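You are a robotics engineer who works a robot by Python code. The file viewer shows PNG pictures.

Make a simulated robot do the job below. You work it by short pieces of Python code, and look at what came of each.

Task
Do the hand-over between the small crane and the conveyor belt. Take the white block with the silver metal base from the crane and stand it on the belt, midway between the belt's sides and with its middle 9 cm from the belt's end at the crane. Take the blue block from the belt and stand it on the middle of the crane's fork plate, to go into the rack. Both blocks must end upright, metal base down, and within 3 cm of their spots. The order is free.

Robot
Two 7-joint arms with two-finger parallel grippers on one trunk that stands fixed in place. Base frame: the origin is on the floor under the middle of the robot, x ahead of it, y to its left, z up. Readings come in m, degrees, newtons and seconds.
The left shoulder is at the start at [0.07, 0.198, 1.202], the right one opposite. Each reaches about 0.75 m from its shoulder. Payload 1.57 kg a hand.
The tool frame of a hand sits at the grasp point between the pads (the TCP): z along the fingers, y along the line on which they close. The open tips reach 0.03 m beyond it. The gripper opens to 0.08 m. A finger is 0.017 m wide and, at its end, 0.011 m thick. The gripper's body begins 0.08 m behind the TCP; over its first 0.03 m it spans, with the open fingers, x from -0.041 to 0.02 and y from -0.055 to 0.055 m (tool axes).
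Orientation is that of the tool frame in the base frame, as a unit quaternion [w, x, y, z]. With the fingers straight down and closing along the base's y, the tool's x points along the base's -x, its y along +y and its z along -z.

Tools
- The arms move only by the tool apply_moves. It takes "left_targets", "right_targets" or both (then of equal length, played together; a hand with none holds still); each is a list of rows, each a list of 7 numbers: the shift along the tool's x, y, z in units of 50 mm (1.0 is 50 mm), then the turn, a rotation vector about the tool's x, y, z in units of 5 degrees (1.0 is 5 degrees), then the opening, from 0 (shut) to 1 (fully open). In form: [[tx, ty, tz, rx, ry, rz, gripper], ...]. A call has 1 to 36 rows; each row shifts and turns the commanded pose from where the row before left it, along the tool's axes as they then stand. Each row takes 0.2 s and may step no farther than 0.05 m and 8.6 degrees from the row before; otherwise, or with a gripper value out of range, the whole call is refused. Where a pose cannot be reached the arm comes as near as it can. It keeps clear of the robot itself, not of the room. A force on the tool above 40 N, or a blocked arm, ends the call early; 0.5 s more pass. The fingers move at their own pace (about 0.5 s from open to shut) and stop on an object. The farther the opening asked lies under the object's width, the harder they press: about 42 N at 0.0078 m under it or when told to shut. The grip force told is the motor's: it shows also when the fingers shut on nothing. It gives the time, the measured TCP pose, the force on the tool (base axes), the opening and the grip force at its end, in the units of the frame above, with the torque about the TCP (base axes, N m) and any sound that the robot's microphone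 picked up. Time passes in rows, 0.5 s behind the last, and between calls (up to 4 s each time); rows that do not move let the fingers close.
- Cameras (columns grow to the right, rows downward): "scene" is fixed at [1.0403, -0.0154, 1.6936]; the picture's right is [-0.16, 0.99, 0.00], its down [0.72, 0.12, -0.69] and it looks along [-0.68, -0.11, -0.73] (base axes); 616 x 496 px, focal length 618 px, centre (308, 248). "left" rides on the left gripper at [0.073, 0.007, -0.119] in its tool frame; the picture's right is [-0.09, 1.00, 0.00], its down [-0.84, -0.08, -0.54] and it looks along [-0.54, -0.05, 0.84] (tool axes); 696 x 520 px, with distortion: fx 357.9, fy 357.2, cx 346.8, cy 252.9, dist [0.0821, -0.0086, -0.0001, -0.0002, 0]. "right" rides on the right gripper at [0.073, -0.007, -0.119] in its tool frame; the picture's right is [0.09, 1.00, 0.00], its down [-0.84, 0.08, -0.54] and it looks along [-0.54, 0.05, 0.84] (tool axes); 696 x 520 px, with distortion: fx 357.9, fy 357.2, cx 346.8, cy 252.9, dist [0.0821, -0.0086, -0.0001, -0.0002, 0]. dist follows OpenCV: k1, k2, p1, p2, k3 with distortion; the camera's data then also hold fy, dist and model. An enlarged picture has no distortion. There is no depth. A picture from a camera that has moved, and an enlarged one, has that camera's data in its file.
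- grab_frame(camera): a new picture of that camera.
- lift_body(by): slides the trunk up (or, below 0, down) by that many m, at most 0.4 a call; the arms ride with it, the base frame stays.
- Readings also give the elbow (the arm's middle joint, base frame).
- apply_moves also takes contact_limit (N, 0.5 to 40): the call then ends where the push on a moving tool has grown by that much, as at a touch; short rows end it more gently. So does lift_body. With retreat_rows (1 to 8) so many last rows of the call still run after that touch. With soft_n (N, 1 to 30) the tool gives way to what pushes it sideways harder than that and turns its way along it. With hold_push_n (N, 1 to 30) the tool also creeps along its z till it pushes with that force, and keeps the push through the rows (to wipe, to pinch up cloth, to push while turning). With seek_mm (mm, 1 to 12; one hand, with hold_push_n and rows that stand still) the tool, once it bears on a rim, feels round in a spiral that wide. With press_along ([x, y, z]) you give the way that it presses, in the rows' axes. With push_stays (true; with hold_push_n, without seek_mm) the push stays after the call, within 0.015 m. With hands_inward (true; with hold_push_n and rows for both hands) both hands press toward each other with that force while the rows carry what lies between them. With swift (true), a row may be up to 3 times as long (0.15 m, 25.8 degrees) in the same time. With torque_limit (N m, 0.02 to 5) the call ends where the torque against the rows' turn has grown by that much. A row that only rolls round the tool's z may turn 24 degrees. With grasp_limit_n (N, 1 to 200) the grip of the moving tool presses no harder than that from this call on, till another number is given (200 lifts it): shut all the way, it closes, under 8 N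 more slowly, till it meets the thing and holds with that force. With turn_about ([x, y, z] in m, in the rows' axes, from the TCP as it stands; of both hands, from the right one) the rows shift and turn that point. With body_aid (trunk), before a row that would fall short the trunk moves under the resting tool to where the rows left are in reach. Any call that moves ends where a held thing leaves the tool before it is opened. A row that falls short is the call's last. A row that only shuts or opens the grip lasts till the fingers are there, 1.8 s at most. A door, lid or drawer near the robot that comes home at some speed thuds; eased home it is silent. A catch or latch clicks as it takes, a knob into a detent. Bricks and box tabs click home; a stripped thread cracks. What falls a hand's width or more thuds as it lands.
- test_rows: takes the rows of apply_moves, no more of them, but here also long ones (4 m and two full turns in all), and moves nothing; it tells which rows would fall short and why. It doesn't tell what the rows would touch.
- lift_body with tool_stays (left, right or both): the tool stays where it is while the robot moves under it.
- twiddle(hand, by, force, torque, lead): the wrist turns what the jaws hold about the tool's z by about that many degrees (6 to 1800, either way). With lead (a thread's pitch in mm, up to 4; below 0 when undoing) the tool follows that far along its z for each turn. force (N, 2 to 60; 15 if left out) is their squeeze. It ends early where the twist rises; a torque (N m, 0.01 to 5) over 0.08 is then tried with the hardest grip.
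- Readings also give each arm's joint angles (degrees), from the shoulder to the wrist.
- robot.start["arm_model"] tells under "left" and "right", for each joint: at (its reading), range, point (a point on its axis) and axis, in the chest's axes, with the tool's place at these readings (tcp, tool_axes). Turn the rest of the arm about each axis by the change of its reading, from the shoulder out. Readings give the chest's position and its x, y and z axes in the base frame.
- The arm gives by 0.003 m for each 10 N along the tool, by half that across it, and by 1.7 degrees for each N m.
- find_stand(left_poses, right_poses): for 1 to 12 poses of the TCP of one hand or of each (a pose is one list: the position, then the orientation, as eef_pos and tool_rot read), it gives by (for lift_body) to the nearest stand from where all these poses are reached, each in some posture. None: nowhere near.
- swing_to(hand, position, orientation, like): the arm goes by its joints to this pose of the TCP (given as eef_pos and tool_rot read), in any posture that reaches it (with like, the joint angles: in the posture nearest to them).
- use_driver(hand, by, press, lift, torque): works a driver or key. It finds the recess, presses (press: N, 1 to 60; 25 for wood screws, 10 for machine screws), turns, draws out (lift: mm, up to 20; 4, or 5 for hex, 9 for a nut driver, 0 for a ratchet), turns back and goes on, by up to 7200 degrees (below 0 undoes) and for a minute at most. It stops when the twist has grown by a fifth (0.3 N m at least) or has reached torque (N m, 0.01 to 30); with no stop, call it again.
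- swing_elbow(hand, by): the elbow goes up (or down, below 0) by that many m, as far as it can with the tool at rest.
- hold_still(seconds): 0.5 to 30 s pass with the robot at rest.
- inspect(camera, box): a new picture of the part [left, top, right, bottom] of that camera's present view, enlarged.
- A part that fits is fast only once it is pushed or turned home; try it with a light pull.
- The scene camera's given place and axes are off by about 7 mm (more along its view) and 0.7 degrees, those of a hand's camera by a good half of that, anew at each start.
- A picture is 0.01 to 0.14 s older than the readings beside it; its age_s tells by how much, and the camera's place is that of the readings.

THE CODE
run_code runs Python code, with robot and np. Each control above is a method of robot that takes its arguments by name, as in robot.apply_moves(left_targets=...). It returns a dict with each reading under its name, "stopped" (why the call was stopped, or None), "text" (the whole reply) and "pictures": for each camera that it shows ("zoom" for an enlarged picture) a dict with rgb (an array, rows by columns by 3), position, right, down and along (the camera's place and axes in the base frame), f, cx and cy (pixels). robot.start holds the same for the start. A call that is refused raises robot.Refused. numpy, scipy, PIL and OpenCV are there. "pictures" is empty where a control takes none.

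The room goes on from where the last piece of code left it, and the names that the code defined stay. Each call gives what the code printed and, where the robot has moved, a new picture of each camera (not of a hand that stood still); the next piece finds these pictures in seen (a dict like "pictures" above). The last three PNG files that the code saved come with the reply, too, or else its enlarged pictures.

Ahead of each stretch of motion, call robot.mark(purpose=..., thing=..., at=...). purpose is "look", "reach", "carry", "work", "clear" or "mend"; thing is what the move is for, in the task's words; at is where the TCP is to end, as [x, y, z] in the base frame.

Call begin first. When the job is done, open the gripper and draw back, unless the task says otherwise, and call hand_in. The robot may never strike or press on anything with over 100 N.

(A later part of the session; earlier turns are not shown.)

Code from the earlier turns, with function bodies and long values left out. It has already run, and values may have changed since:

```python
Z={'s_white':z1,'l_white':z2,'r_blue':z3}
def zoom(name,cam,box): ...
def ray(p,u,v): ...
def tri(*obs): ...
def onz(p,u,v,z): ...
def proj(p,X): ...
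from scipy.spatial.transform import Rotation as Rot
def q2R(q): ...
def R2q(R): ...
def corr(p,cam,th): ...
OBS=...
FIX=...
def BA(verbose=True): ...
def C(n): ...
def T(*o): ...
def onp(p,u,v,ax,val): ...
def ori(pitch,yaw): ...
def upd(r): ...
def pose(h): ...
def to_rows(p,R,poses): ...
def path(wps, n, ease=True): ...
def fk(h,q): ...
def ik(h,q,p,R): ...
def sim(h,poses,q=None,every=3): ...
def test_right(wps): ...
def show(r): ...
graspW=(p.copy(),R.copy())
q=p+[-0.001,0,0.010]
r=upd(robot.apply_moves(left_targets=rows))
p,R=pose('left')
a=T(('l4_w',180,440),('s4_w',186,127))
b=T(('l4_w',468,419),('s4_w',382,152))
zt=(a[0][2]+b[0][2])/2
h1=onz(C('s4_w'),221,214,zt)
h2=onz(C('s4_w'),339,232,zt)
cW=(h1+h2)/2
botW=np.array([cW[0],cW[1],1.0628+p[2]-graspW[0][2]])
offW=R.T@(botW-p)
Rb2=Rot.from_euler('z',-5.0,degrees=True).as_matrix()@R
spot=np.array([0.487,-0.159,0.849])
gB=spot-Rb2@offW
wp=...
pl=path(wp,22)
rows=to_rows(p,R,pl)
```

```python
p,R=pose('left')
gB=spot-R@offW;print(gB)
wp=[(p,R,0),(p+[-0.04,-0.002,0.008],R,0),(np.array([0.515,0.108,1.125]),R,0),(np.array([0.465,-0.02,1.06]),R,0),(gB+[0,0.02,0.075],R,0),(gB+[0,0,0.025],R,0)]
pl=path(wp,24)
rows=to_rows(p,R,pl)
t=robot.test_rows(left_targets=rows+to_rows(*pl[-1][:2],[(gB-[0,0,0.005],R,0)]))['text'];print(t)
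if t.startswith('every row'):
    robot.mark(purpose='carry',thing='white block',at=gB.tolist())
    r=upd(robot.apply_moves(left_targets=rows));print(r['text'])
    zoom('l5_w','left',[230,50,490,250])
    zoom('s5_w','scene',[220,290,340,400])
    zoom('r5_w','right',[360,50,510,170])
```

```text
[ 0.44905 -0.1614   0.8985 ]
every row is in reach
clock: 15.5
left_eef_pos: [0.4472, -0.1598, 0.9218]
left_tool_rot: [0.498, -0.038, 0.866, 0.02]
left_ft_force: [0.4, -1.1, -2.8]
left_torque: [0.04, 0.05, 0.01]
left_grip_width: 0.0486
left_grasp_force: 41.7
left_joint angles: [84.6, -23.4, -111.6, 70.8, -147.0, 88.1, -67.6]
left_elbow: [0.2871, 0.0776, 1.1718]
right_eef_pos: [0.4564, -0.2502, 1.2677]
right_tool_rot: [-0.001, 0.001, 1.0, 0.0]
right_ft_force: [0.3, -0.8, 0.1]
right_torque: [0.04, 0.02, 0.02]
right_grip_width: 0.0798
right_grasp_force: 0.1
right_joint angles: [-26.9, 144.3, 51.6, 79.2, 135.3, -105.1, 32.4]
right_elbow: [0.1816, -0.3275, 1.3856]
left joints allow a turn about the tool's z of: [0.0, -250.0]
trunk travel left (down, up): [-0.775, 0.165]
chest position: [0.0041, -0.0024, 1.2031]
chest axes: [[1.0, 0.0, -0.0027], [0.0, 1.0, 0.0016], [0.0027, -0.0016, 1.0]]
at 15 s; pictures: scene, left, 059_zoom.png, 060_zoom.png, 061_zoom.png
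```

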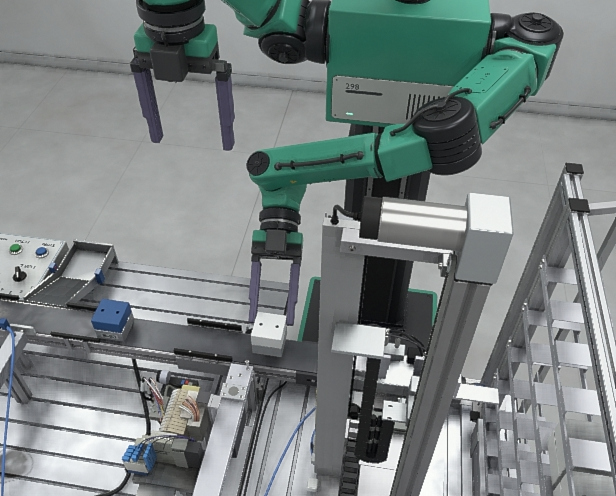

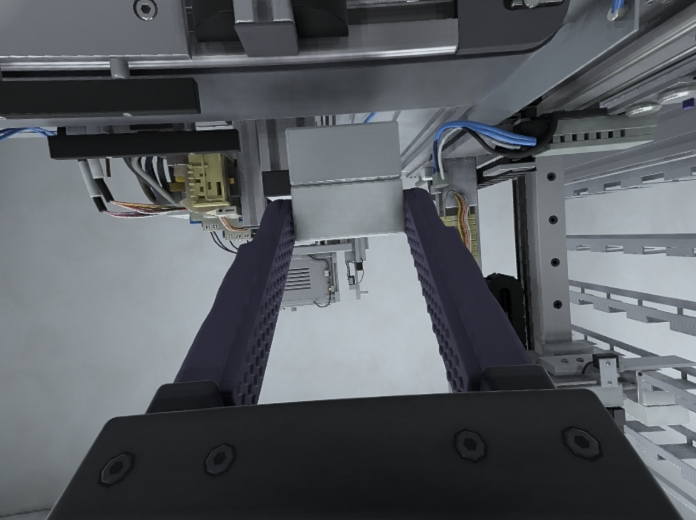

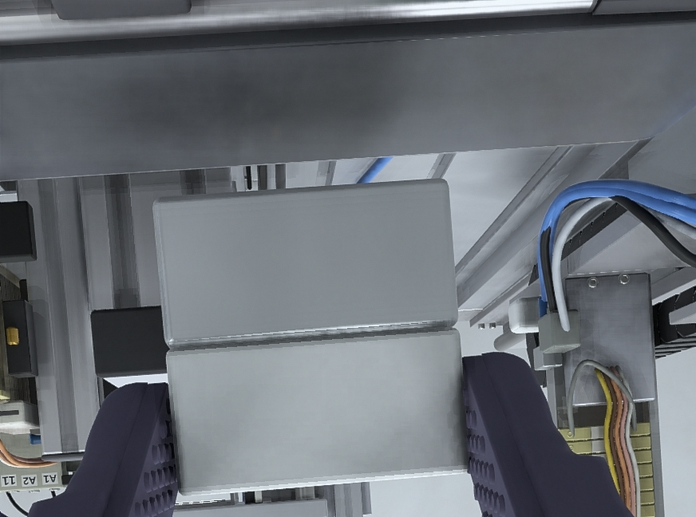

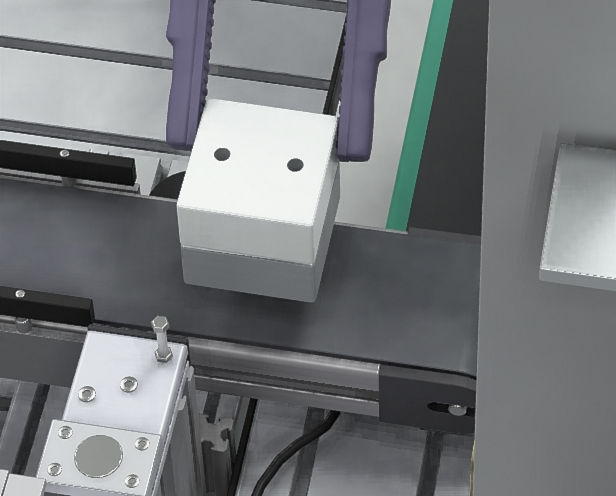

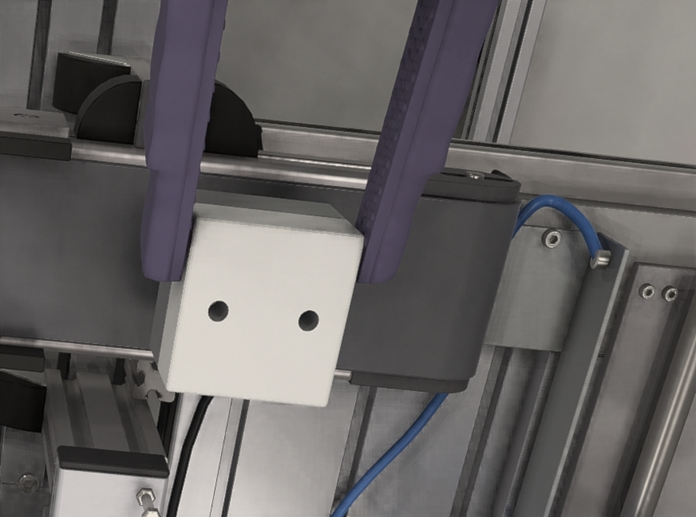

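```python
Z['l5']=seen['left']
FIX=[f for f in FIX if f[0]!='l1_t']
OBS['hh1']=[('r5_w',218,311),('s5_w',222,154)]
OBS['hh2']=[('r5_w',309,320),('s5_w',295,165)]
OBS['hc']=[('r5_w',363,236),('s5_w',336,115),('l5_w',468,470)]
OBS['pn']=[('r_end',395,192),('l_end',346,195),('l5_w',594,13)]
th,P=BA()
zb0=P['pn'][2]+0.001
for z in (zb0,):
  print('belt edges r',[onz(C('r_end'),u,v,z) for u,v in [(72,161),(395,193),(351,370),(10,338)]])
  print('belt edges l5',[onz(C('l5_w'),u,v,z) for u,v in [(0,58),(590,27),(20,180),(630,142)]])
print('roller screw',P['sc1'],'plate tip',T(('l_end',470,160),('r_end',519,186)))
print('belt end l', [onz(C('l_end'),u,v,P['sc1'][2]+0.004) for u,v in [(478,172),(507,318)]])
print('block centre',(P['hh1']+P['hh2'])/2)
p,R=pose('left');print('pred bottom',p+R@offW)
```

```text
[[ 3.000e-02  2.100e-01 -1.451e+01  2.600e-01  4.100e-01 -2.100e-01]
 [-2.370e+00  1.780e+00  5.000e-02 -5.000e-02  2.700e-01  1.300e-01]
 [ 4.200e-01 -4.600e-01  5.760e+00  1.000e-02  1.700e-01 -2.800e-01]]
wh1 [0.644  0.1161 1.1102]
wh2 [0.644  0.142  1.1102]
bh1 [ 0.4844 -0.44    0.8978]
bh2 [ 0.4843 -0.4139  0.898 ]
pn [ 0.4589 -0.112   0.8489]
pf [ 0.5152 -0.1124  0.8479]
sc1 [ 0.4536 -0.0835  0.8347]
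sc2 [ 0.4725 -0.047   0.8174]
sc3 [ 0.4856 -0.0101  0.8194]
bolt [ 0.5494 -0.1806  0.8911]
sens1 [0.6205 0.0658 1.0493]
sens2 [0.6203 0.0658 1.0664]
pscrew [0.6336 0.1026 1.0662]
ptop [0.634  0.1001 1.0939]
brk [0.6504 0.0889 1.1264]
hh1 [ 0.4848 -0.1734  0.9194]
hh2 [ 0.4849 -0.1472  0.919 ]
hc [ 0.4613 -0.1368  0.9192]
[-0.3  0.1  0.1  0.3  0.4  0.  -0.2 -0.2 -0.  -0.1  0.2  0.   0.   0.1
 -0.1 -0.1  0.3  0.1 -0.3  0.2 -0.3 -0.2  0.1  0.  -0.2 -0.1  0.  -0.
 -0.7 -0.1  0.1  0.2  0.2  0.   0.1  0.2 -0.3 -0.2  0.2  0.3 -0.  -0.4
  0.1  0.4  0.   0.1 -0.  -0.2 -0.  -0.1  0.   0.1 -0.5  0.3  0.3 -0.2
  0.5 -0.5 -0.  -0.2  0.   0.2 -0.  -0.1  0.   0.1 -0.  -0.1 -0.1 -0.
  0.1  0.1 -0.1  0.4  0.1 -0.1 -0.  -0.1  0.3 -1.3 -0.6  0.2  0.2  0.5
  0.1 -0.  -0.2  0.  -0.1  0.   0.1 -0.   0.8  0.   0.5 -0.  -0.3 -0.
 -0.1 -0.  -0.3  0.5 -0.9 -0.3  0.9  0.1 -0.  -0.2  0.1  0.4]
belt edges r [array([ 0.4594, -0.2137,  0.8499]), array([ 0.459 , -0.1118,  0.8499]), array([ 0.514 , -0.1132,  0.8499]), array([ 0.5144, -0.2269,  0.8499])]
belt edges l5 [array([ 0.4599, -0.2053,  0.8499]), array([ 0.4613, -0.1119,  0.8499]), array([ 0.5164, -0.217 ,  0.8499]), array([ 0.5176, -0.0836,  0.8499])]
roller screw [ 0.45357449 -0.08353271  0.83473306] plate tip (array([ 0.4549, -0.0682,  0.8333]), [0.0005, 0.0005])
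belt end l [array([ 0.4576, -0.0649,  0.8387]), array([ 0.5139, -0.0664,  0.8387])]
block centre [ 0.48488481 -0.16028922  0.91920144]
pred bottom [ 0.48507825 -0.15759104  0.87223619]
at 15 s; pictures: none, as the robot has not moved
```

```python
p,R=pose('left')
a=p+[0.002,0.002,-0.015];b=p+[0.002,0.002,-0.028]
pl=path([(p,R,0),(a,R,0)],3,False)+path([(a,R,0),(b,R,0)],7,False)
robot.mark(purpose='carry',thing='white block',at=(p+[0.002,0.002,-0.0235]).tolist())
r=upd(robot.apply_moves(left_targets=to_rows(p,R,pl),contact_limit=2.5));print(r['text'])
zoom('l6_w','left',[230,70,490,270])
zoom('s6_w','scene',[220,290,340,400])
```

```text
clock: 17.6
left_eef_pos: [0.4502, -0.1577, 0.901]
left_tool_rot: [0.498, -0.04, 0.866, 0.021]
left_ft_force: [-0.3, 0.2, -1.8]
left_torque: [-0.02, 0.1, -0.03]
left_grip_width: 0.0486
left_grasp_force: 41.9
left_joint angles: [79.8, -22.7, -111.4, 69.0, -151.8, 87.5, -68.4]
left_elbow: [0.2849, 0.0794, 1.1525]
right_eef_pos: [0.4565, -0.249, 1.2688]
right_tool_rot: [-0.001, 0.001, 1.0, 0.0]
right_ft_force: [0.4, 0.7, 0.6]
right_torque: [-0.02, 0.02, 0.01]
right_grip_width: 0.0798
right_grasp_force: 0.0
right_joint angles: [-27.0, 144.5, 51.7, 78.7, 135.4, -105.3, 32.2]
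right_elbow: [0.182, -0.3271, 1.3861]
left joints allow a turn about the tool's z of: [100.0, -240.0]
trunk travel left (down, up): [-0.774, 0.166]
chest position: [0.0036, -0.0022, 1.2011]
chest axes: [[1.0, 0.0, -0.0031], [0.0, 1.0, 0.0016], [0.0031, -0.0016, 1.0]]
stopped in row 8 (left hand): the force on the tool changed by as much as was asked; the commanded pose now lies on the row's line, as far along as the tool got
at 18 s; pictures: scene, left, 064_zoom.png, 065_zoom.png
```

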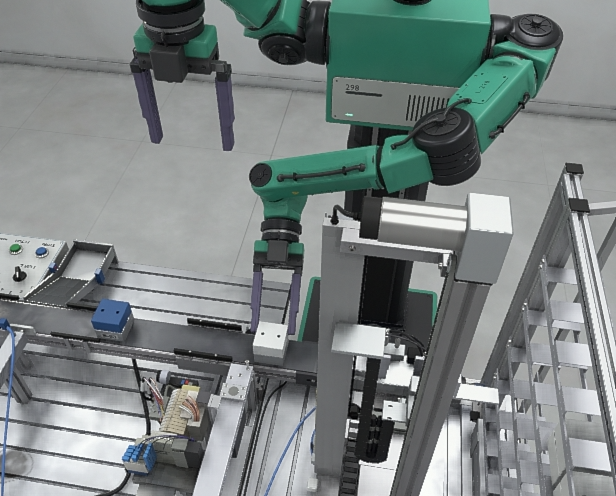

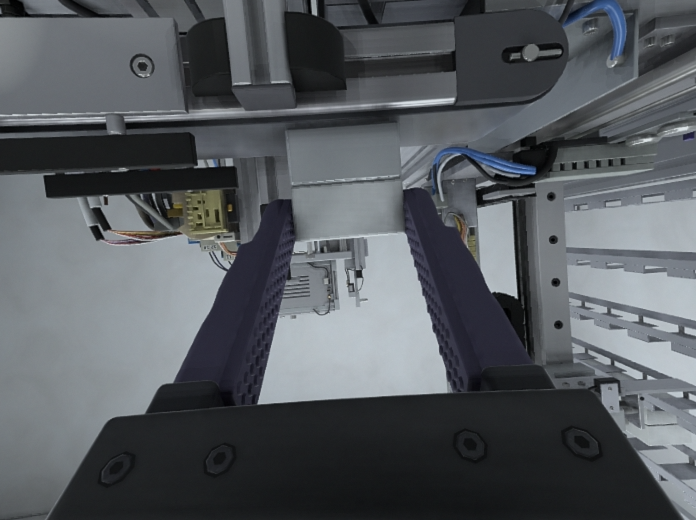

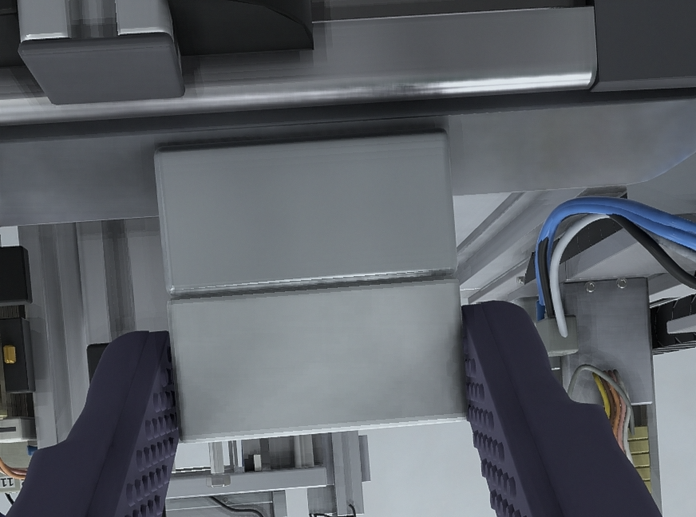

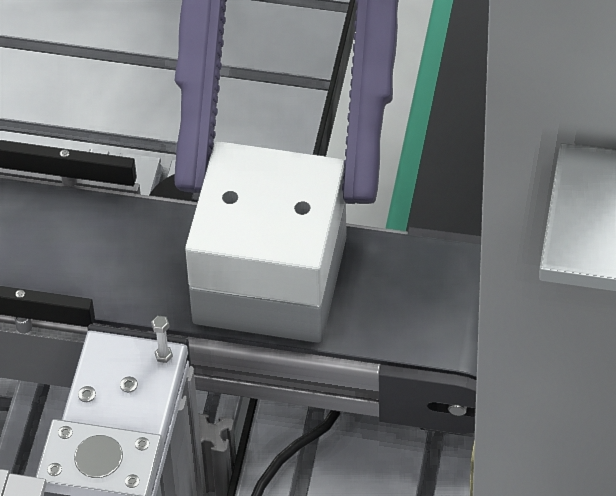

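```python
p,R=pose('left')
q=p+[0,0,-0.001]
parkp=np.array([0.34,0.29,1.03]);parkR=ori(10,0)
pl=[(q,R,0),(q,R,0.85),(q,R,0.85),(q,R,0.85)]+path([(q,R,0.85),(q+[-0.025,-0.001,0.04],R,0.9),(np.array([0.40,-0.07,0.99]),ori(42,3),1),(np.array([0.375,0.10,1.02]),ori(22,0),1),(parkp,parkR,1)],20)
rows=to_rows(p,R,pl);print(np.round(np.abs(rows).max(0),2))
sim('left',pl)
t=robot.test_rows(left_targets=rows)['text'];print(t)
if t.startswith('every row'):
    robot.mark(purpose='clear',thing='white block',at=parkp.tolist())
    r=upd(robot.apply_moves(left_targets=rows));print(r['text'])
    zoom('s7_w','scene',[220,290,340,400])
    zoom('r7_w','right',[360,50,510,170])
    zoom('s7_f','scene',[440,350,520,430])
```

```text
[0.18 0.71 0.3  0.09 1.03 0.1  1.  ]
0 [ 0.45  -0.158  0.9  ] [  79.  -23. -112.   68. -152.   87.  -68.] err 0.0 elbow [0.285 0.077 1.15 ] wrist [ 0.269 -0.174  1.006]
3 [ 0.45  -0.158  0.9  ] [  79.  -23. -112.   68. -152.   87.  -68.] err 0.0 elbow [0.285 0.077 1.15 ] wrist [ 0.269 -0.174  1.006]
6 [ 0.426 -0.159  0.939] [  84.  -21. -108.   77. -148.   94.  -68.] err 0.0 elbow [0.292 0.081 1.172] wrist [ 0.245 -0.175  1.045]
9 [ 0.405 -0.099  0.981] [  92.   -2.  -98.   99. -134.   95.  -74.] err 0.0 elbow [0.319 0.16  1.205] wrist [ 0.253 -0.109  1.125]
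12 [ 3.890e-01 -1.000e-03  1.006e+00] [  95.   25.  -92.  118. -119.   91.  -85.] err 0.0 elbow [0.308 0.277 1.222] wrist [ 0.273 -0.005  1.181]
15 [0.374 0.104 1.02 ] [  96.   55.  -89.  127. -104.   86. -107.] err 0.0 elbow [0.237 0.384 1.22 ] wrist [0.297 0.104 1.215]
18 [0.358 0.197 1.027] [  96.   79.  -88.  130.  -96.   86. -129.] err 0.0 elbow [0.145 0.436 1.211] wrist [0.301 0.197 1.229]
21 [0.345 0.264 1.03 ] [  97.   93.  -88.  127.  -92.   87. -146.] err 0.0 elbow [0.085 0.447 1.204] wrist [0.303 0.264 1.235]
23 [0.34 0.29 1.03] [  97.   97.  -88.  125.  -90.   89. -152.] err 0.0 elbow [0.067 0.448 1.202] wrist [0.304 0.29  1.237]
every row is in reach
clock: 23.8
left_eef_pos: [0.339, 0.2895, 1.0298]
left_tool_rot: [0.091, 0.002, 0.996, 0.001]
left_ft_force: [-0.3, 0.1, 0.4]
left_torque: [0.03, -0.03, -0.01]
left_grip_width: 0.0783
left_grasp_force: 0.1
left_joint angles: [94.8, 97.6, -85.6, 125.7, -90.1, 88.7, -152.0]
left_elbow: [0.0639, 0.4496, 1.2003]
right_eef_pos: [0.456, -0.2473, 1.2691]
right_tool_rot: [-0.001, 0.001, 1.0, -0.001]
right_ft_force: [0.1, -0.2, 0.4]
right_torque: [0.03, -0.02, 0.03]
right_grip_width: 0.0798
right_grasp_force: 0.0
right_joint angles: [-27.1, 144.6, 51.8, 78.3, 135.3, -105.5, 32.0]
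right_elbow: [0.1847, -0.3262, 1.3838]
left joints allow a turn about the tool's z of: [20.0, -320.0]
trunk travel left (down, up): [-0.774, 0.166]
chest position: [0.0026, 0.0004, 1.2001]
chest axes: [[1.0, 0.0, -0.002], [0.0, 1.0, -0.0004], [0.002, 0.0004, 1.0]]
at 24 s; pictures: scene, left, 069_zoom.png, 070_zoom.png, 071_zoom.png
```

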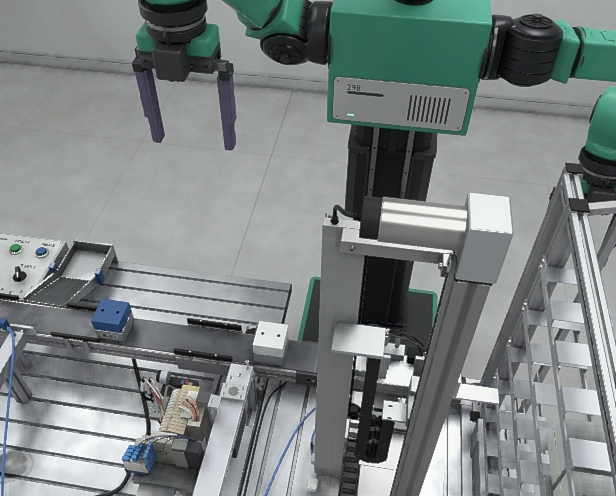

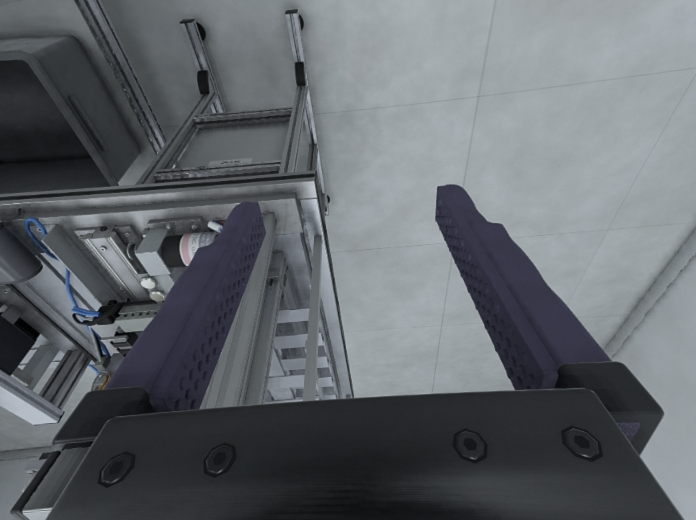

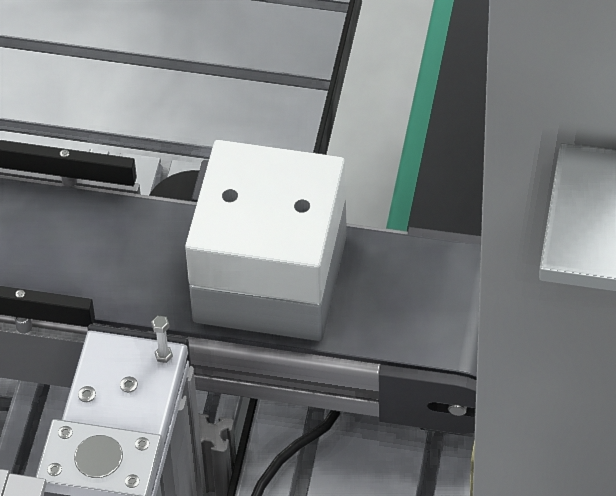

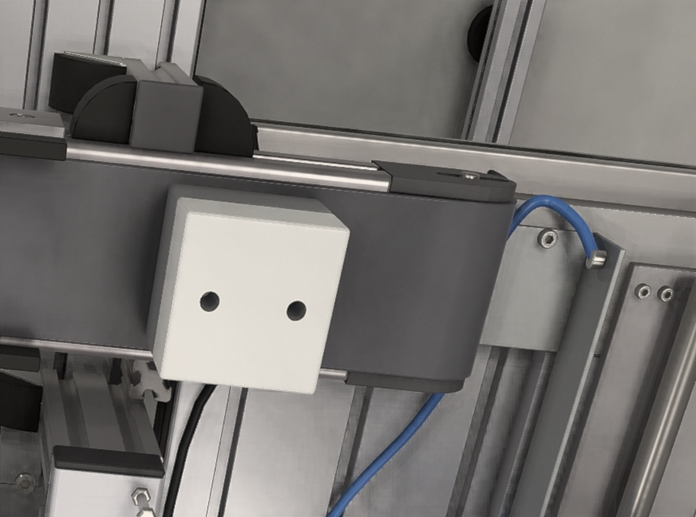

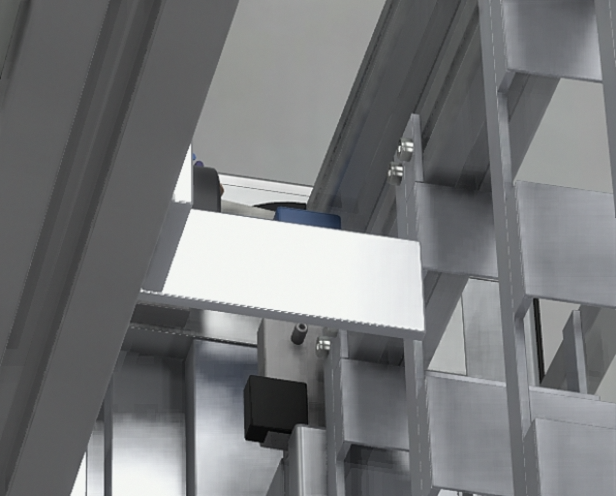

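```python
a=T(('r7_w',209,301),('s7_w',230,196));b=T(('r7_w',296,310),('s7_w',302,206));print('white',a,b,(a[0]+b[0])/2)
print('fork plate',[onz(C('s7_f'),u,v,1.0635) for u,v in [(192,209),(420,242),(424,331),(165,292)]])
print('chute wall',[onz(C('r0'),u,v,0.86) for u,v in [(122,48),(120,5)]],[onz(C('s_belt'),u,v,0.86) for u,v in [(118,68),(85,85)]])
cB=(P['bh1']+P['bh2'])/2;print(cB)
Rb=ori(60,0);Rc=ori(60,3)
relB=np.array([-0.0383,0,0.0025])   # TCP from the centre of the top face
gBlue=cB+relB
preB=gBlue-0.055*Rb[:,2]+[0,0,0.005]
gF=np.array([0.644,0.1305,1.110])+Rot.from_euler('z',3,degrees=True).apply(relB)
pR,RR=pose('right')
p1=path([(pR,RR,1),(np.array([0.455,-0.385,1.14]),ori(30,0),0.9),(preB,Rb,0.85)],16)
w=[(gBlue,Rb,0),(gBlue+[0.003,0.004,0.045],Rb,0),(np.array([0.51,-0.31,1.01]),Rb,0),(np.array([0.52,-0.15,1.06]),Rb,0),(np.array([0.505,0.02,1.11]),Rc,0),(np.array([0.525,0.118,1.13]),Rc,0),(gF,Rc,0)]
print(np.round(np.abs(to_rows(pR,RR,p1)).max(0),2))
print(robot.test_rows(right_targets=to_rows(pR,RR,p1+w))['text'])
sim('right',p1+path([(preB,Rb,1)]+w,30,False),every=4)
```

```text
white (array([ 0.4882, -0.1715,  0.8993]), [0.001, 0.001]) (array([ 0.4883, -0.1456,  0.8993]), [0.0009, 0.0009]) [ 0.48825 -0.15855  0.8993 ]
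fork plate [array([0.6353, 0.1091, 1.0635]), array([0.6355, 0.152 , 1.0635]), array([0.6547, 0.1517, 1.0635]), array([0.6543, 0.1039, 1.0635])]
chute wall [array([ 0.4478, -0.5239,  0.86  ]), array([ 0.4048, -0.5145,  0.86  ])] [array([ 0.3472, -0.4755,  0.86  ]), array([ 0.3715, -0.4968,  0.86  ])]
[ 0.4843211  -0.42693472  0.89790976]
[0.54 0.46 0.48 0.01 1.08 0.   0.99]
every row is in reach
0 [ 0.456 -0.258  1.263] [ -26.  142.   51.   81.  133. -103.   31.] err 0.0 elbow [ 0.179 -0.334  1.381] wrist [ 0.45  -0.258  1.472]
4 [ 0.456 -0.339  1.204] [-15. 116.  40. 106. 113. -89.  31.] err 0.0 elbow [ 0.123 -0.414  1.317] wrist [ 0.396 -0.339  1.405]
8 [ 0.451 -0.4    1.099] [-19.  69.  39. 128.  70. -84.  24.] err 0.0 elbow [ 0.066 -0.437  1.125] wrist [ 0.325 -0.4    1.267]
12 [ 0.417 -0.424  0.985] [-36.  35.  38. 134.  49. -56.   2.] err 0.0 elbow [-0.028 -0.355  1.03 ] wrist [ 0.249 -0.424  1.11 ]
16 [ 0.428 -0.427  0.908] [-34.  26.  28. 122.  46. -38. -11.] err 0.0 elbow [-0.03  -0.32   1.005] wrist [ 0.246 -0.427  1.013]
20 [ 0.456 -0.414  0.962] [-27.  30.  27. 127.  41. -48.  -2.] err 0.0 elbow [-0.002 -0.332  1.001] wrist [ 0.274 -0.414  1.067]
24 [ 0.507 -0.322  1.005] [ -9.  28.   7. 130.  19. -61.  15.] err 0.0 elbow [ 0.062 -0.317  0.98 ] wrist [ 0.326 -0.322  1.11 ]
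28 [ 0.518 -0.226  1.038] [  3.  22. -13. 133.   1. -73.  25.] err 0.0 elbow [ 0.109 -0.285  0.968] wrist [ 0.336 -0.226  1.143]
32 [ 0.519 -0.125  1.068] [ 16.  12. -32. 129. -14. -85.  32.] err 0.0 elbow [ 0.16  -0.234  0.969] wrist [ 0.337 -0.126  1.173]
36 [ 0.508 -0.026  1.098] [ 26.  -1. -46. 120. -23. -94.  37.] err 0.0 elbow [ 0.197 -0.174  0.985] wrist [ 0.326 -0.033  1.203]
40 [0.512 0.084 1.124] [ 37. -17. -54.  99. -26. -95.  45.] err 0.0 elbow [ 0.224 -0.103  1.026] wrist [0.33  0.074 1.229]
44 [0.573 0.127 1.121] [ 49. -23. -51.  75. -21. -84.  51.] err 0.0 elbow [ 0.249 -0.08   1.069] wrist [0.391 0.118 1.226]
45 [0.606 0.128 1.112] [ 54. -23. -50.  65. -18. -78.  53.] err 0.0 elbow [ 0.259 -0.08   1.085] wrist [0.424 0.119 1.218]
at 24 s; pictures: scene
```

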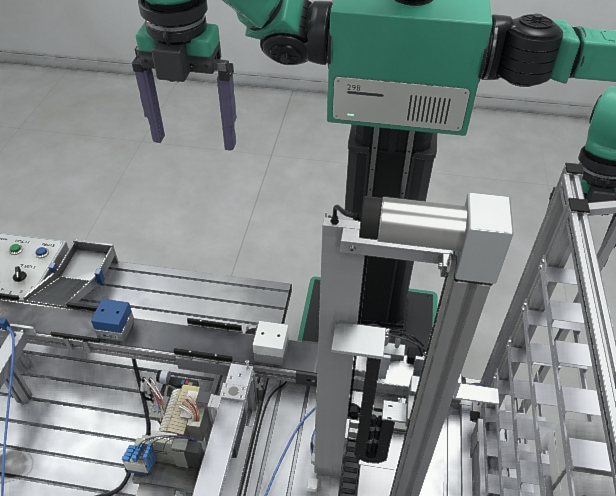

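```python
robot.mark(purpose='reach',thing='blue block',at=preB.tolist())
r=upd(robot.apply_moves(right_targets=to_rows(pR,RR,p1)));print(r['text']);print(preB)
zoom('r8_b','right',[240,60,480,240])
zoom('s8_b','scene',[60,255,180,360])
```

```text
clock: 28.1
left_eef_pos: [0.3388, 0.289, 1.0302]
left_tool_rot: [0.091, 0.001, 0.996, 0.001]
left_ft_force: [-0.9, -0.4, -0.4]
left_torque: [-0.01, 0.03, 0.03]
left_grip_width: 0.0783
left_grasp_force: 0.1
left_joint angles: [94.8, 97.3, -85.6, 125.5, -90.2, 88.7, -152.0]
left_elbow: [0.0658, 0.451, 1.2038]
right_eef_pos: [0.3983, -0.4275, 0.9328]
right_tool_rot: [0.501, 0.0, 0.865, -0.001]
right_ft_force: [-1.1, -0.2, 0.2]
right_torque: [-0.01, 0.02, -0.02]
right_grip_width: 0.068
right_grasp_force: 0.1
right_joint angles: [-40.6, 23.7, 35.3, 130.8, 49.9, -41.2, -11.9]
right_elbow: [-0.0577, -0.3151, 1.0167]
right joints allow a turn about the tool's z of: [210.0, -200.0]
trunk travel left (down, up): [-0.774, 0.166]
chest position: [0.0014, 0.0003, 1.2003]
chest axes: [[1.0, 0.0, -0.0009], [0.0, 1.0, -0.0001], [0.0009, 0.0001, 1.0]]
[ 0.39838971 -0.42693472  0.93290976]
at 28 s; pictures: scene, right, 076_zoom.png, 077_zoom.png
```

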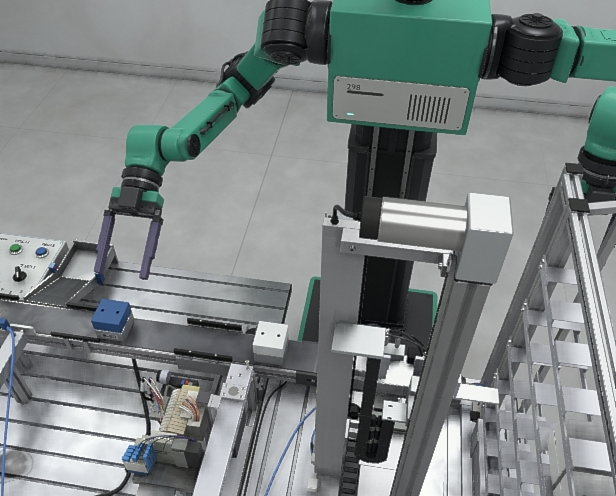

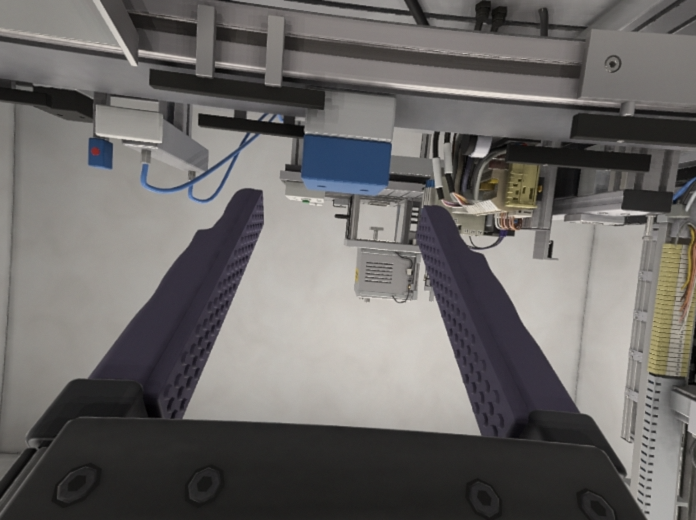

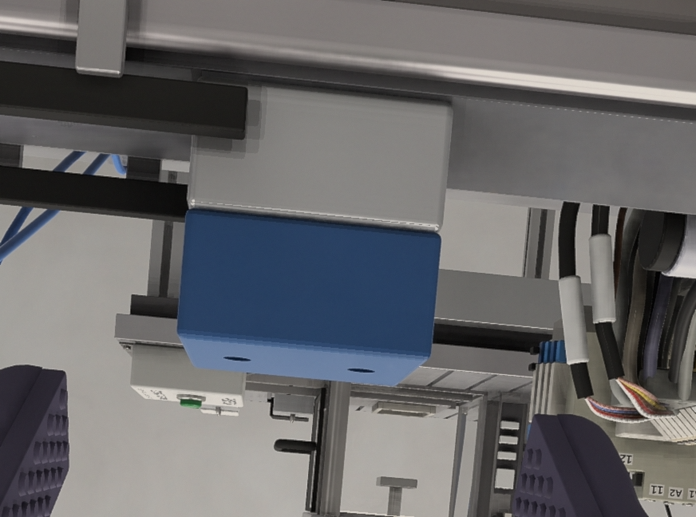

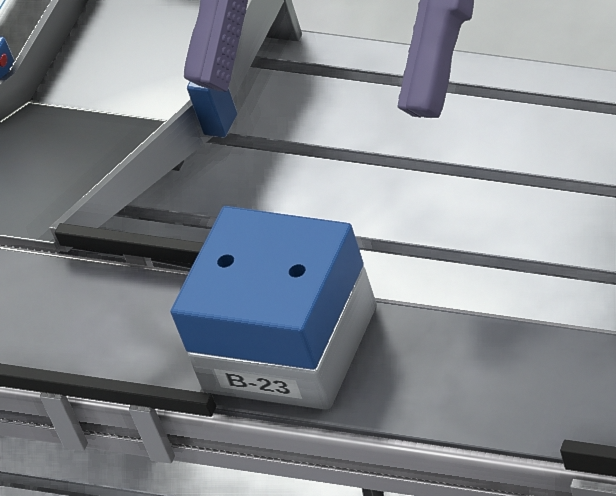

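```python
print(proj(C('r8_b'),P['bh1']),proj(C('r8_b'),P['bh2']))
OBS['bh1'].append(('r8_b',237,358));OBS['bh2'].append(('r8_b',362,370))
OBS['bc1']=[('r8_b',178,333),('r_blue',191,156),('s_blue',222,91)]
OBS['bc2']=[('r8_b',432,357),('r_blue',379,175),('s_blue',401,115),('l_blue',89,243)]
th,P=BA()
cB=(P['bh1']+P['bh2'])/2;print(cB,(P['bc1']+P['bc2'])/2)
p,R=pose('right')
for t in [(0.0085,-0.034,0.03),(-0.0085,-0.034,0.03),(0.0085,0.034,0.03),(-0.0085,0.034,0.03)]:
    X=p+R@np.array(t);print(np.round(X,4),proj(C('r8_b'),X),proj(C('s8_b'),X))
print('guide top',onp(C('r8_b'),245,140,0,0.456))
```

```text
[233.64690736 351.07747731] [358.10051545 363.77961627]
[[-1.300e-01  5.800e-01 -1.364e+01  3.100e-01  4.100e-01 -1.500e-01]
 [-2.560e+00  1.920e+00 -5.000e-02 -0.000e+00  2.400e-01  1.100e-01]
 [-3.000e-01 -8.900e-01  5.870e+00  1.000e-02  2.300e-01 -2.800e-01]]
wh1 [0.6436 0.1158 1.1102]
wh2 [0.6436 0.1417 1.1102]
bh1 [ 0.4838 -0.4396  0.8989]
bh2 [ 0.4837 -0.4136  0.899 ]
pn [ 0.4584 -0.1124  0.849 ]
pf [ 0.5147 -0.1128  0.8484]
sc1 [ 0.4531 -0.0839  0.8352]
sc2 [ 0.4719 -0.0474  0.8179]
sc3 [ 0.4851 -0.0105  0.8198]
bolt [ 0.5488 -0.1809  0.8915]
sens1 [0.6201 0.0654 1.0493]
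sens2 [0.6199 0.0655 1.0664]
pscrew [0.6332 0.1023 1.0662]
ptop [0.6336 0.0998 1.0939]
brk [0.65   0.0886 1.1263]
hh1 [ 0.4844 -0.1737  0.9198]
hh2 [ 0.4844 -0.1476  0.9194]
hc [ 0.4609 -0.1371  0.9191]
bc1 [ 0.46   -0.45    0.8984]
bc2 [ 0.4601 -0.4028  0.8984]
[-0.1  0.   0.2  0.2  0.3  0.1 -0.2 -0.2  0.1 -0.3  0.2  0.  -0.1  0.
 -0.1 -0.   0.2  0.  -0.2  0.2 -0.2 -0.1  0.  -0.   0.2 -0.1 -0.1 -0.1
  0.2 -0.  -0.2  0.1 -0.9 -0.2  0.2  0.2  0.2  0.   0.2  0.1 -0.3 -0.2
  0.1  0.3 -0.  -0.5  0.1  0.5  0.   0.  -0.  -0.1 -0.  -0.2  0.1  0.2
 -0.5  0.2  0.3 -0.2  0.4 -0.5 -0.  -0.1  0.   0.1  0.   0.  -0.  -0.
 -0.  -0.1 -0.   0.   0.   0.  -0.   0.3  0.2 -0.1 -0.1 -0.1  0.3 -1.4
 -0.5  0.2  0.1  0.5  0.2 -0.  -0.4  0.1  0.  -0.  -0.1  0.   0.8 -0.1
  0.3  0.3 -0.3  0.   0.1 -0.1 -0.3  0.2  0.1 -0.3 -0.  -0.1  0.2  0.5
  0.2 -0.3 -0.4 -0.2 -0.3  0.3 -0.5  0.7 -1.  -0.1  0.9  0.2  0.  -0.3
  0.1  0.3]
[ 0.48375789 -0.42661757  0.8989076 ] [ 0.46004414 -0.426422    0.89839774]
[ 0.4201 -0.4616  0.9106] [ 71.1067792  366.05083829] [227.71384659  94.90929729]
[ 0.4285 -0.4615  0.9253] [ 73.84209889 468.80250936] [208.88760188  85.18329042]
[ 0.4201 -0.3936  0.9104] [530.19186374 407.64576331] [409.05889798 118.68229111]
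[ 0.4286 -0.3935  0.9252] [507.48705055 505.80054505] [393.00860191 109.27053795]
guide top [ 0.456  -0.4405  0.8638]
at 28 s; pictures: none, as the robot has not moved
```

```python
gBlue=np.array([0.4458,-0.4265,0.9008])
p,R=pose('right')
pl=path([(p,R,0.85),(gBlue,Rb,0.75)],7)+[(gBlue,Rb,0.72),(gBlue,Rb,0),(gBlue,Rb,0)]
robot.mark(purpose='reach',thing='blue block',at=gBlue.tolist())
r=upd(robot.apply_moves(right_targets=to_rows(p,R,pl)));print(r['text'])
zoom('r9_b','right',[220,90,480,290])
zoom('s9_b','scene',[60,255,180,360])
```

```text
clock: 31.0
left_eef_pos: [0.3387, 0.289, 1.0302]
left_tool_rot: [0.091, 0.002, 0.996, 0.001]
left_ft_force: [0.3, 0.6, -0.2]
left_mean force: [-0.16, -0.03, 0.07]
left_torque: [-0.01, 0.0, -0.01]
left_grip_width: 0.0783
left_grasp_force: 0.1
left_joint angles: [94.7, 97.3, -85.6, 125.5, -90.2, 88.7, -152.0]
left_elbow: [0.0658, 0.451, 1.2038]
right_eef_pos: [0.4453, -0.425, 0.9016]
right_tool_rot: [0.5, 0.001, 0.866, 0.003]
right_ft_force: [0.4, -0.9, 2.4]
right_mean force: [0.13, 0.19, 0.61]
right_torque: [0.09, 0.0, -0.04]
right_grip_width: 0.0473
right_grasp_force: 42.5
right_joint angles: [-29.2, 26.6, 25.3, 119.4, 44.1, -38.8, -10.5]
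right_elbow: [-0.0121, -0.3223, 0.9969]
right joints allow a turn about the tool's z of: [180.0, -310.0]
trunk travel left (down, up): [-0.774, 0.166]
chest position: [0.0013, 0.0003, 1.2004]
chest axes: [[1.0, 0.0, -0.0008], [0.0, 1.0, -0.0001], [0.0008, 0.0001, 1.0]]
at 31 s; pictures: scene, right, 080_zoom.png, 081_zoom.png
```

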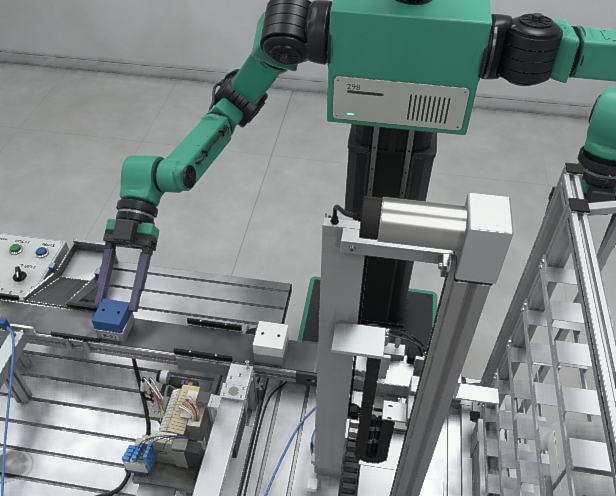

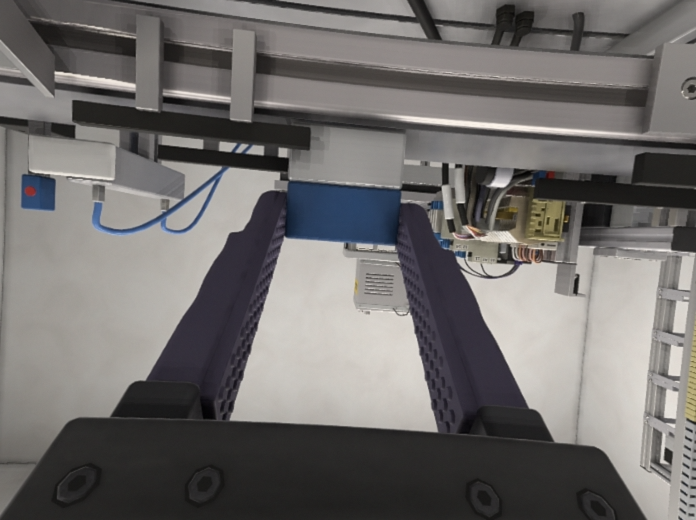

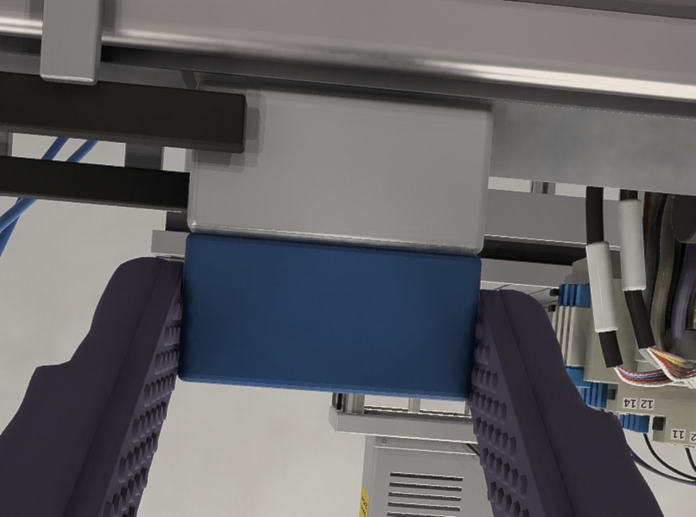

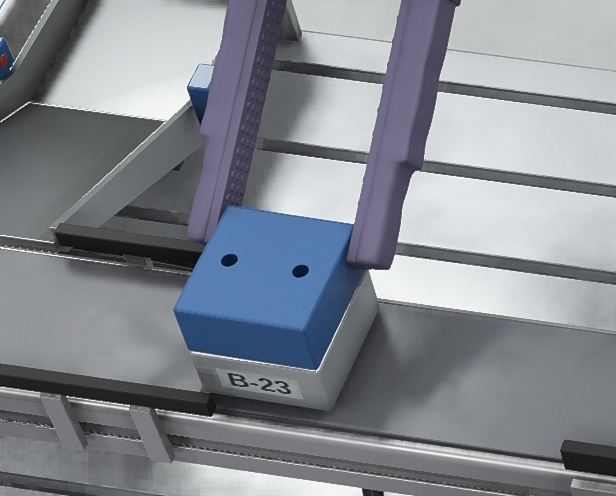

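```python
p,R=pose('right');graspB=(p.copy(),R.copy())
Rc=Rot.from_euler('z',3,degrees=True).as_matrix()@R
preF=np.array([0.545,0.1255,1.127])
wp=[(p,R,0),(p+[0,0,0.025],R,0),(p+[0.004,0.012,0.06],R,0),(np.array([0.505,-0.31,1.012]),R,0),(np.array([0.518,-0.15,1.06]),R,0),(np.array([0.505,0.02,1.108]),Rc,0),(np.array([0.513,0.105,1.125]),Rc,0),(preF,Rc,0)]
pl=path(wp,32)
rows=to_rows(p,R,pl);print(np.round(np.abs(rows).max(0),2))
for x in pl[:5]+pl[-7:]: print(np.round(x[0],3))
t=robot.test_rows(right_targets=rows+to_rows(preF,Rc,[(gF+[0,0.003,0.01],Rc,0),(gF+[0,0.002,-0.004],Rc,0)]))['text'];print(t)
if t.startswith('every row'):
    robot.mark(purpose='carry',thing='blue block',at=gF.tolist())
    r=upd(robot.apply_moves(right_targets=rows));print(r['text'])
    zoom('r10_b','right',[220,70,480,270])
    zoom('s10_b','scene',[440,290,560,420])
```

```text
[0.27 0.55 0.19 0.08 0.   0.05 0.  ]
[ 0.445 -0.425  0.91 ]
[ 0.445 -0.425  0.92 ]
[ 0.445 -0.425  0.933]
[ 0.447 -0.42   0.947]
[ 0.449 -0.413  0.961]
[0.507 0.068 1.119]
[0.509 0.086 1.122]
[0.512 0.1   1.124]
[0.516 0.11  1.126]
[0.525 0.117 1.126]
[0.536 0.122 1.127]
[0.545 0.126 1.127]
every row is in reach
clock: 38.6
left_eef_pos: [0.3392, 0.29, 1.0298]
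left_tool_rot: [0.091, 0.001, 0.996, 0.001]
left_ft_force: [-0.5, -0.5, 0.6]
left_torque: [-0.03, 0.01, 0.01]
left_grip_width: 0.0783
left_grasp_force: 0.0
left_joint angles: [94.7, 97.6, -85.7, 125.9, -90.3, 88.5, -151.8]
left_elbow: [0.0644, 0.4504, 1.2032]
right_eef_pos: [0.545, 0.125, 1.125]
right_tool_rot: [0.498, -0.024, 0.867, 0.017]
right_ft_force: [0.6, -1.0, -2.5]
right_torque: [-0.02, 0.09, 0.04]
right_grip_width: 0.0473
right_grasp_force: 42.1
right_joint angles: [53.8, -14.2, -61.7, 86.2, -10.6, -93.0, 59.5]
right_elbow: [0.2669, -0.112, 1.0733]
right joints allow a turn about the tool's z of: [20.0, -290.0]
trunk travel left (down, up): [-0.774, 0.166]
chest position: [0.0027, 0.001, 1.2023]
chest axes: [[1.0, 0.0, -0.0024], [0.0, 1.0, -0.0017], [0.0024, 0.0017, 1.0]]
at 39 s; pictures: scene, right, 085_zoom.png, 086_zoom.png
```

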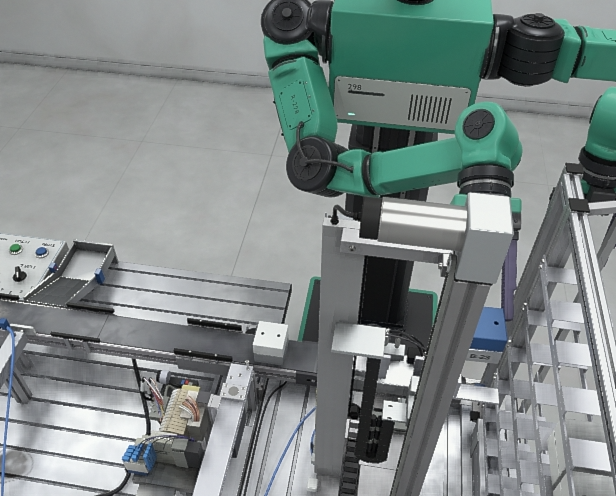

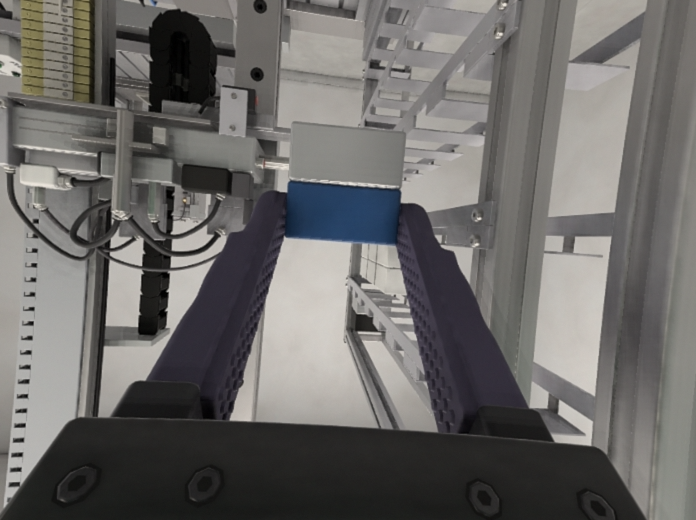

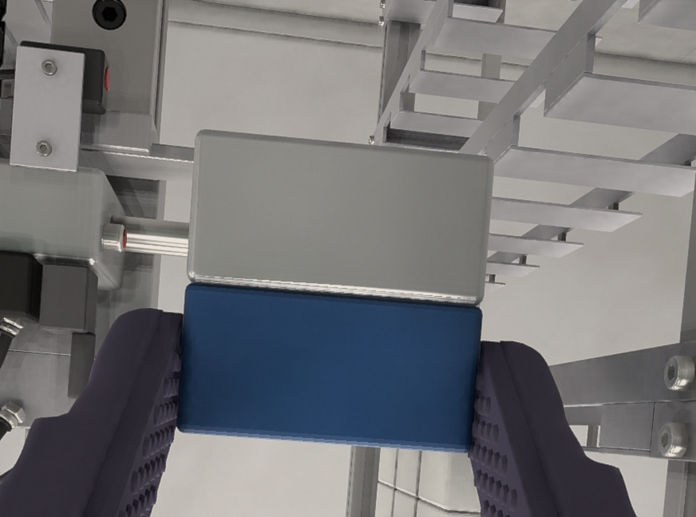

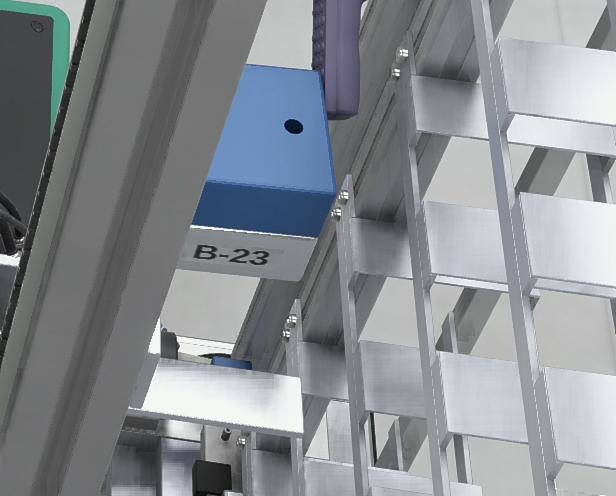

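```python
print(proj(C('r10_b'),P['sens1']),proj(C('r10_b'),P['sens2']))
OBS['sens1'].append(('r10_b',49,67));OBS['sens2'].append(('r10_b',44,148))
OBS['hb']=[('r10_b',472,449),('s10_b',320,72)]
OBS['fe']=[('l4_w',426,92),('s7_f',420,242),('s10_b',301,378)]
th,P=BA(False)
for k in ('sens1','sens2','ptop','pscrew','hb','fe','wh1','wh2'): print(k,np.round(P[k],4))
print(proj(C('r10_b'),P['sens1']),proj(C('r10_b'),P['sens2']))
zt=P['hb'][2]
print('block top',[onz(C('s10_b'),u,v,zt) for u,v in [(293,126),(335,194),(210,183)]])
xf=P['hb'][0]
print('front face',[onp(C('r10_b'),u,v,0,xf+dx) for u,v,dx in [(177,429,0.0024),(472,449,0),(195,130,0.0024),(492,157,0)]])
print('fork',[onz(C('s10_b'),u,v,P['fe'][2]) for u,v in [(301,378),(303,433),(141,408)]])
print('rack screws',T(('r10_b',678,372),('s10_b',336,212)),T(('r10_b',669,440),('s10_b',343,196)))
p,R=pose('right');print(p,p+R@(graspB[1].T@(np.array([0.4838,-0.4258,0.8985])-graspB[0])))
```

```text
[42.99123432 71.1559106 ] [ 37.67410521 152.49414341]
sens1 [0.6197 0.0658 1.0479]
sens2 [0.6196 0.0659 1.0649]
ptop [0.6329 0.0999 1.093 ]
pscrew [0.6324 0.1023 1.0654]
hb [0.56   0.1486 1.1208]
fe [0.6338 0.1531 1.0618]
wh1 [0.6429 0.1159 1.1093]
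wh2 [0.6429 0.1418 1.1093]
[48.81264355 67.00789146] [ 43.82302352 148.10334598]
block top [array([0.5828, 0.1392, 1.1208]), array([0.6065, 0.1504, 1.1208]), array([0.6086, 0.1135, 1.1208])]
front face [array([0.5624, 0.1015, 1.1214]), array([0.56  , 0.1486, 1.1208]), array([0.5624, 0.1009, 1.0747]), array([0.56  , 0.1478, 1.0743])]
fork [array([0.634 , 0.1523, 1.0618]), array([0.6534, 0.1519, 1.0618]), array([0.6527, 0.1032, 1.0618])]
rack screws (array([0.5813, 0.1746, 1.0953]), [0.0182, 0.0182]) (array([0.5824, 0.1742, 1.107 ]), [0.0188, 0.0188])
[0.545 0.125 1.125] [0.58346906 0.12640364 1.1217348 ]
at 39 s; pictures: none, as the robot has not moved
```

```python
p,R=pose('right')
wp=[(p,R,0),(p+[0.018,0.005,0],R,0),(p+[0.05,0.0052,-0.002],R,0),(p+[0.060,0.0042,-0.007],R,0)]
pl=path(wp,9)+path([wp[-1],(p+[0.060,0.0038,-0.016],R,0)],6,False)
rows=to_rows(p,R,pl)
robot.mark(purpose='carry',thing='blue block',at=(p+[0.060,0.0038,-0.0125]).tolist())
r=upd(robot.apply_moves(right_targets=rows,contact_limit=2.5));print(r['text'])
zoom('r11_b','right',[220,70,480,270])
zoom('s11_b','scene',[450,320,540,420])
```

```text
clock: 42.8
left_eef_pos: [0.3383, 0.2915, 1.0297]
left_tool_rot: [0.091, 0.001, 0.996, 0.001]
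left_ft_force: [0.3, 0.3, 0.3]
left_torque: [-0.02, 0.02, 0.01]
left_grip_width: 0.0783
left_grasp_force: 0.2
left_joint angles: [94.7, 97.6, -85.6, 125.9, -90.3, 88.6, -151.8]
left_elbow: [0.0644, 0.4504, 1.2032]
right_eef_pos: [0.6064, 0.1289, 1.1128]
right_tool_rot: [0.498, -0.024, 0.867, 0.017]
right_ft_force: [-0.6, 0.0, -2.3]
right_torque: [0.01, 0.09, -0.02]
right_grip_width: 0.0473
right_grasp_force: 41.9
right_joint angles: [61.2, -14.7, -62.1, 70.3, -4.2, -81.2, 62.0]
right_elbow: [0.2808, -0.1119, 1.0994]
right joints allow a turn about the tool's z of: [30.0, -280.0]
trunk travel left (down, up): [-0.774, 0.166]
chest position: [0.0028, 0.0011, 1.202]
chest axes: [[1.0, 0.0, -0.0025], [0.0, 1.0, -0.0019], [0.0025, 0.0019, 1.0]]
stopped in row 14 (right hand): the force on the tool changed by as much as was asked; the commanded pose now lies on the row's line, as far along as the tool got
at 43 s; pictures: scene, right, 089_zoom.png, 090_zoom.png
```

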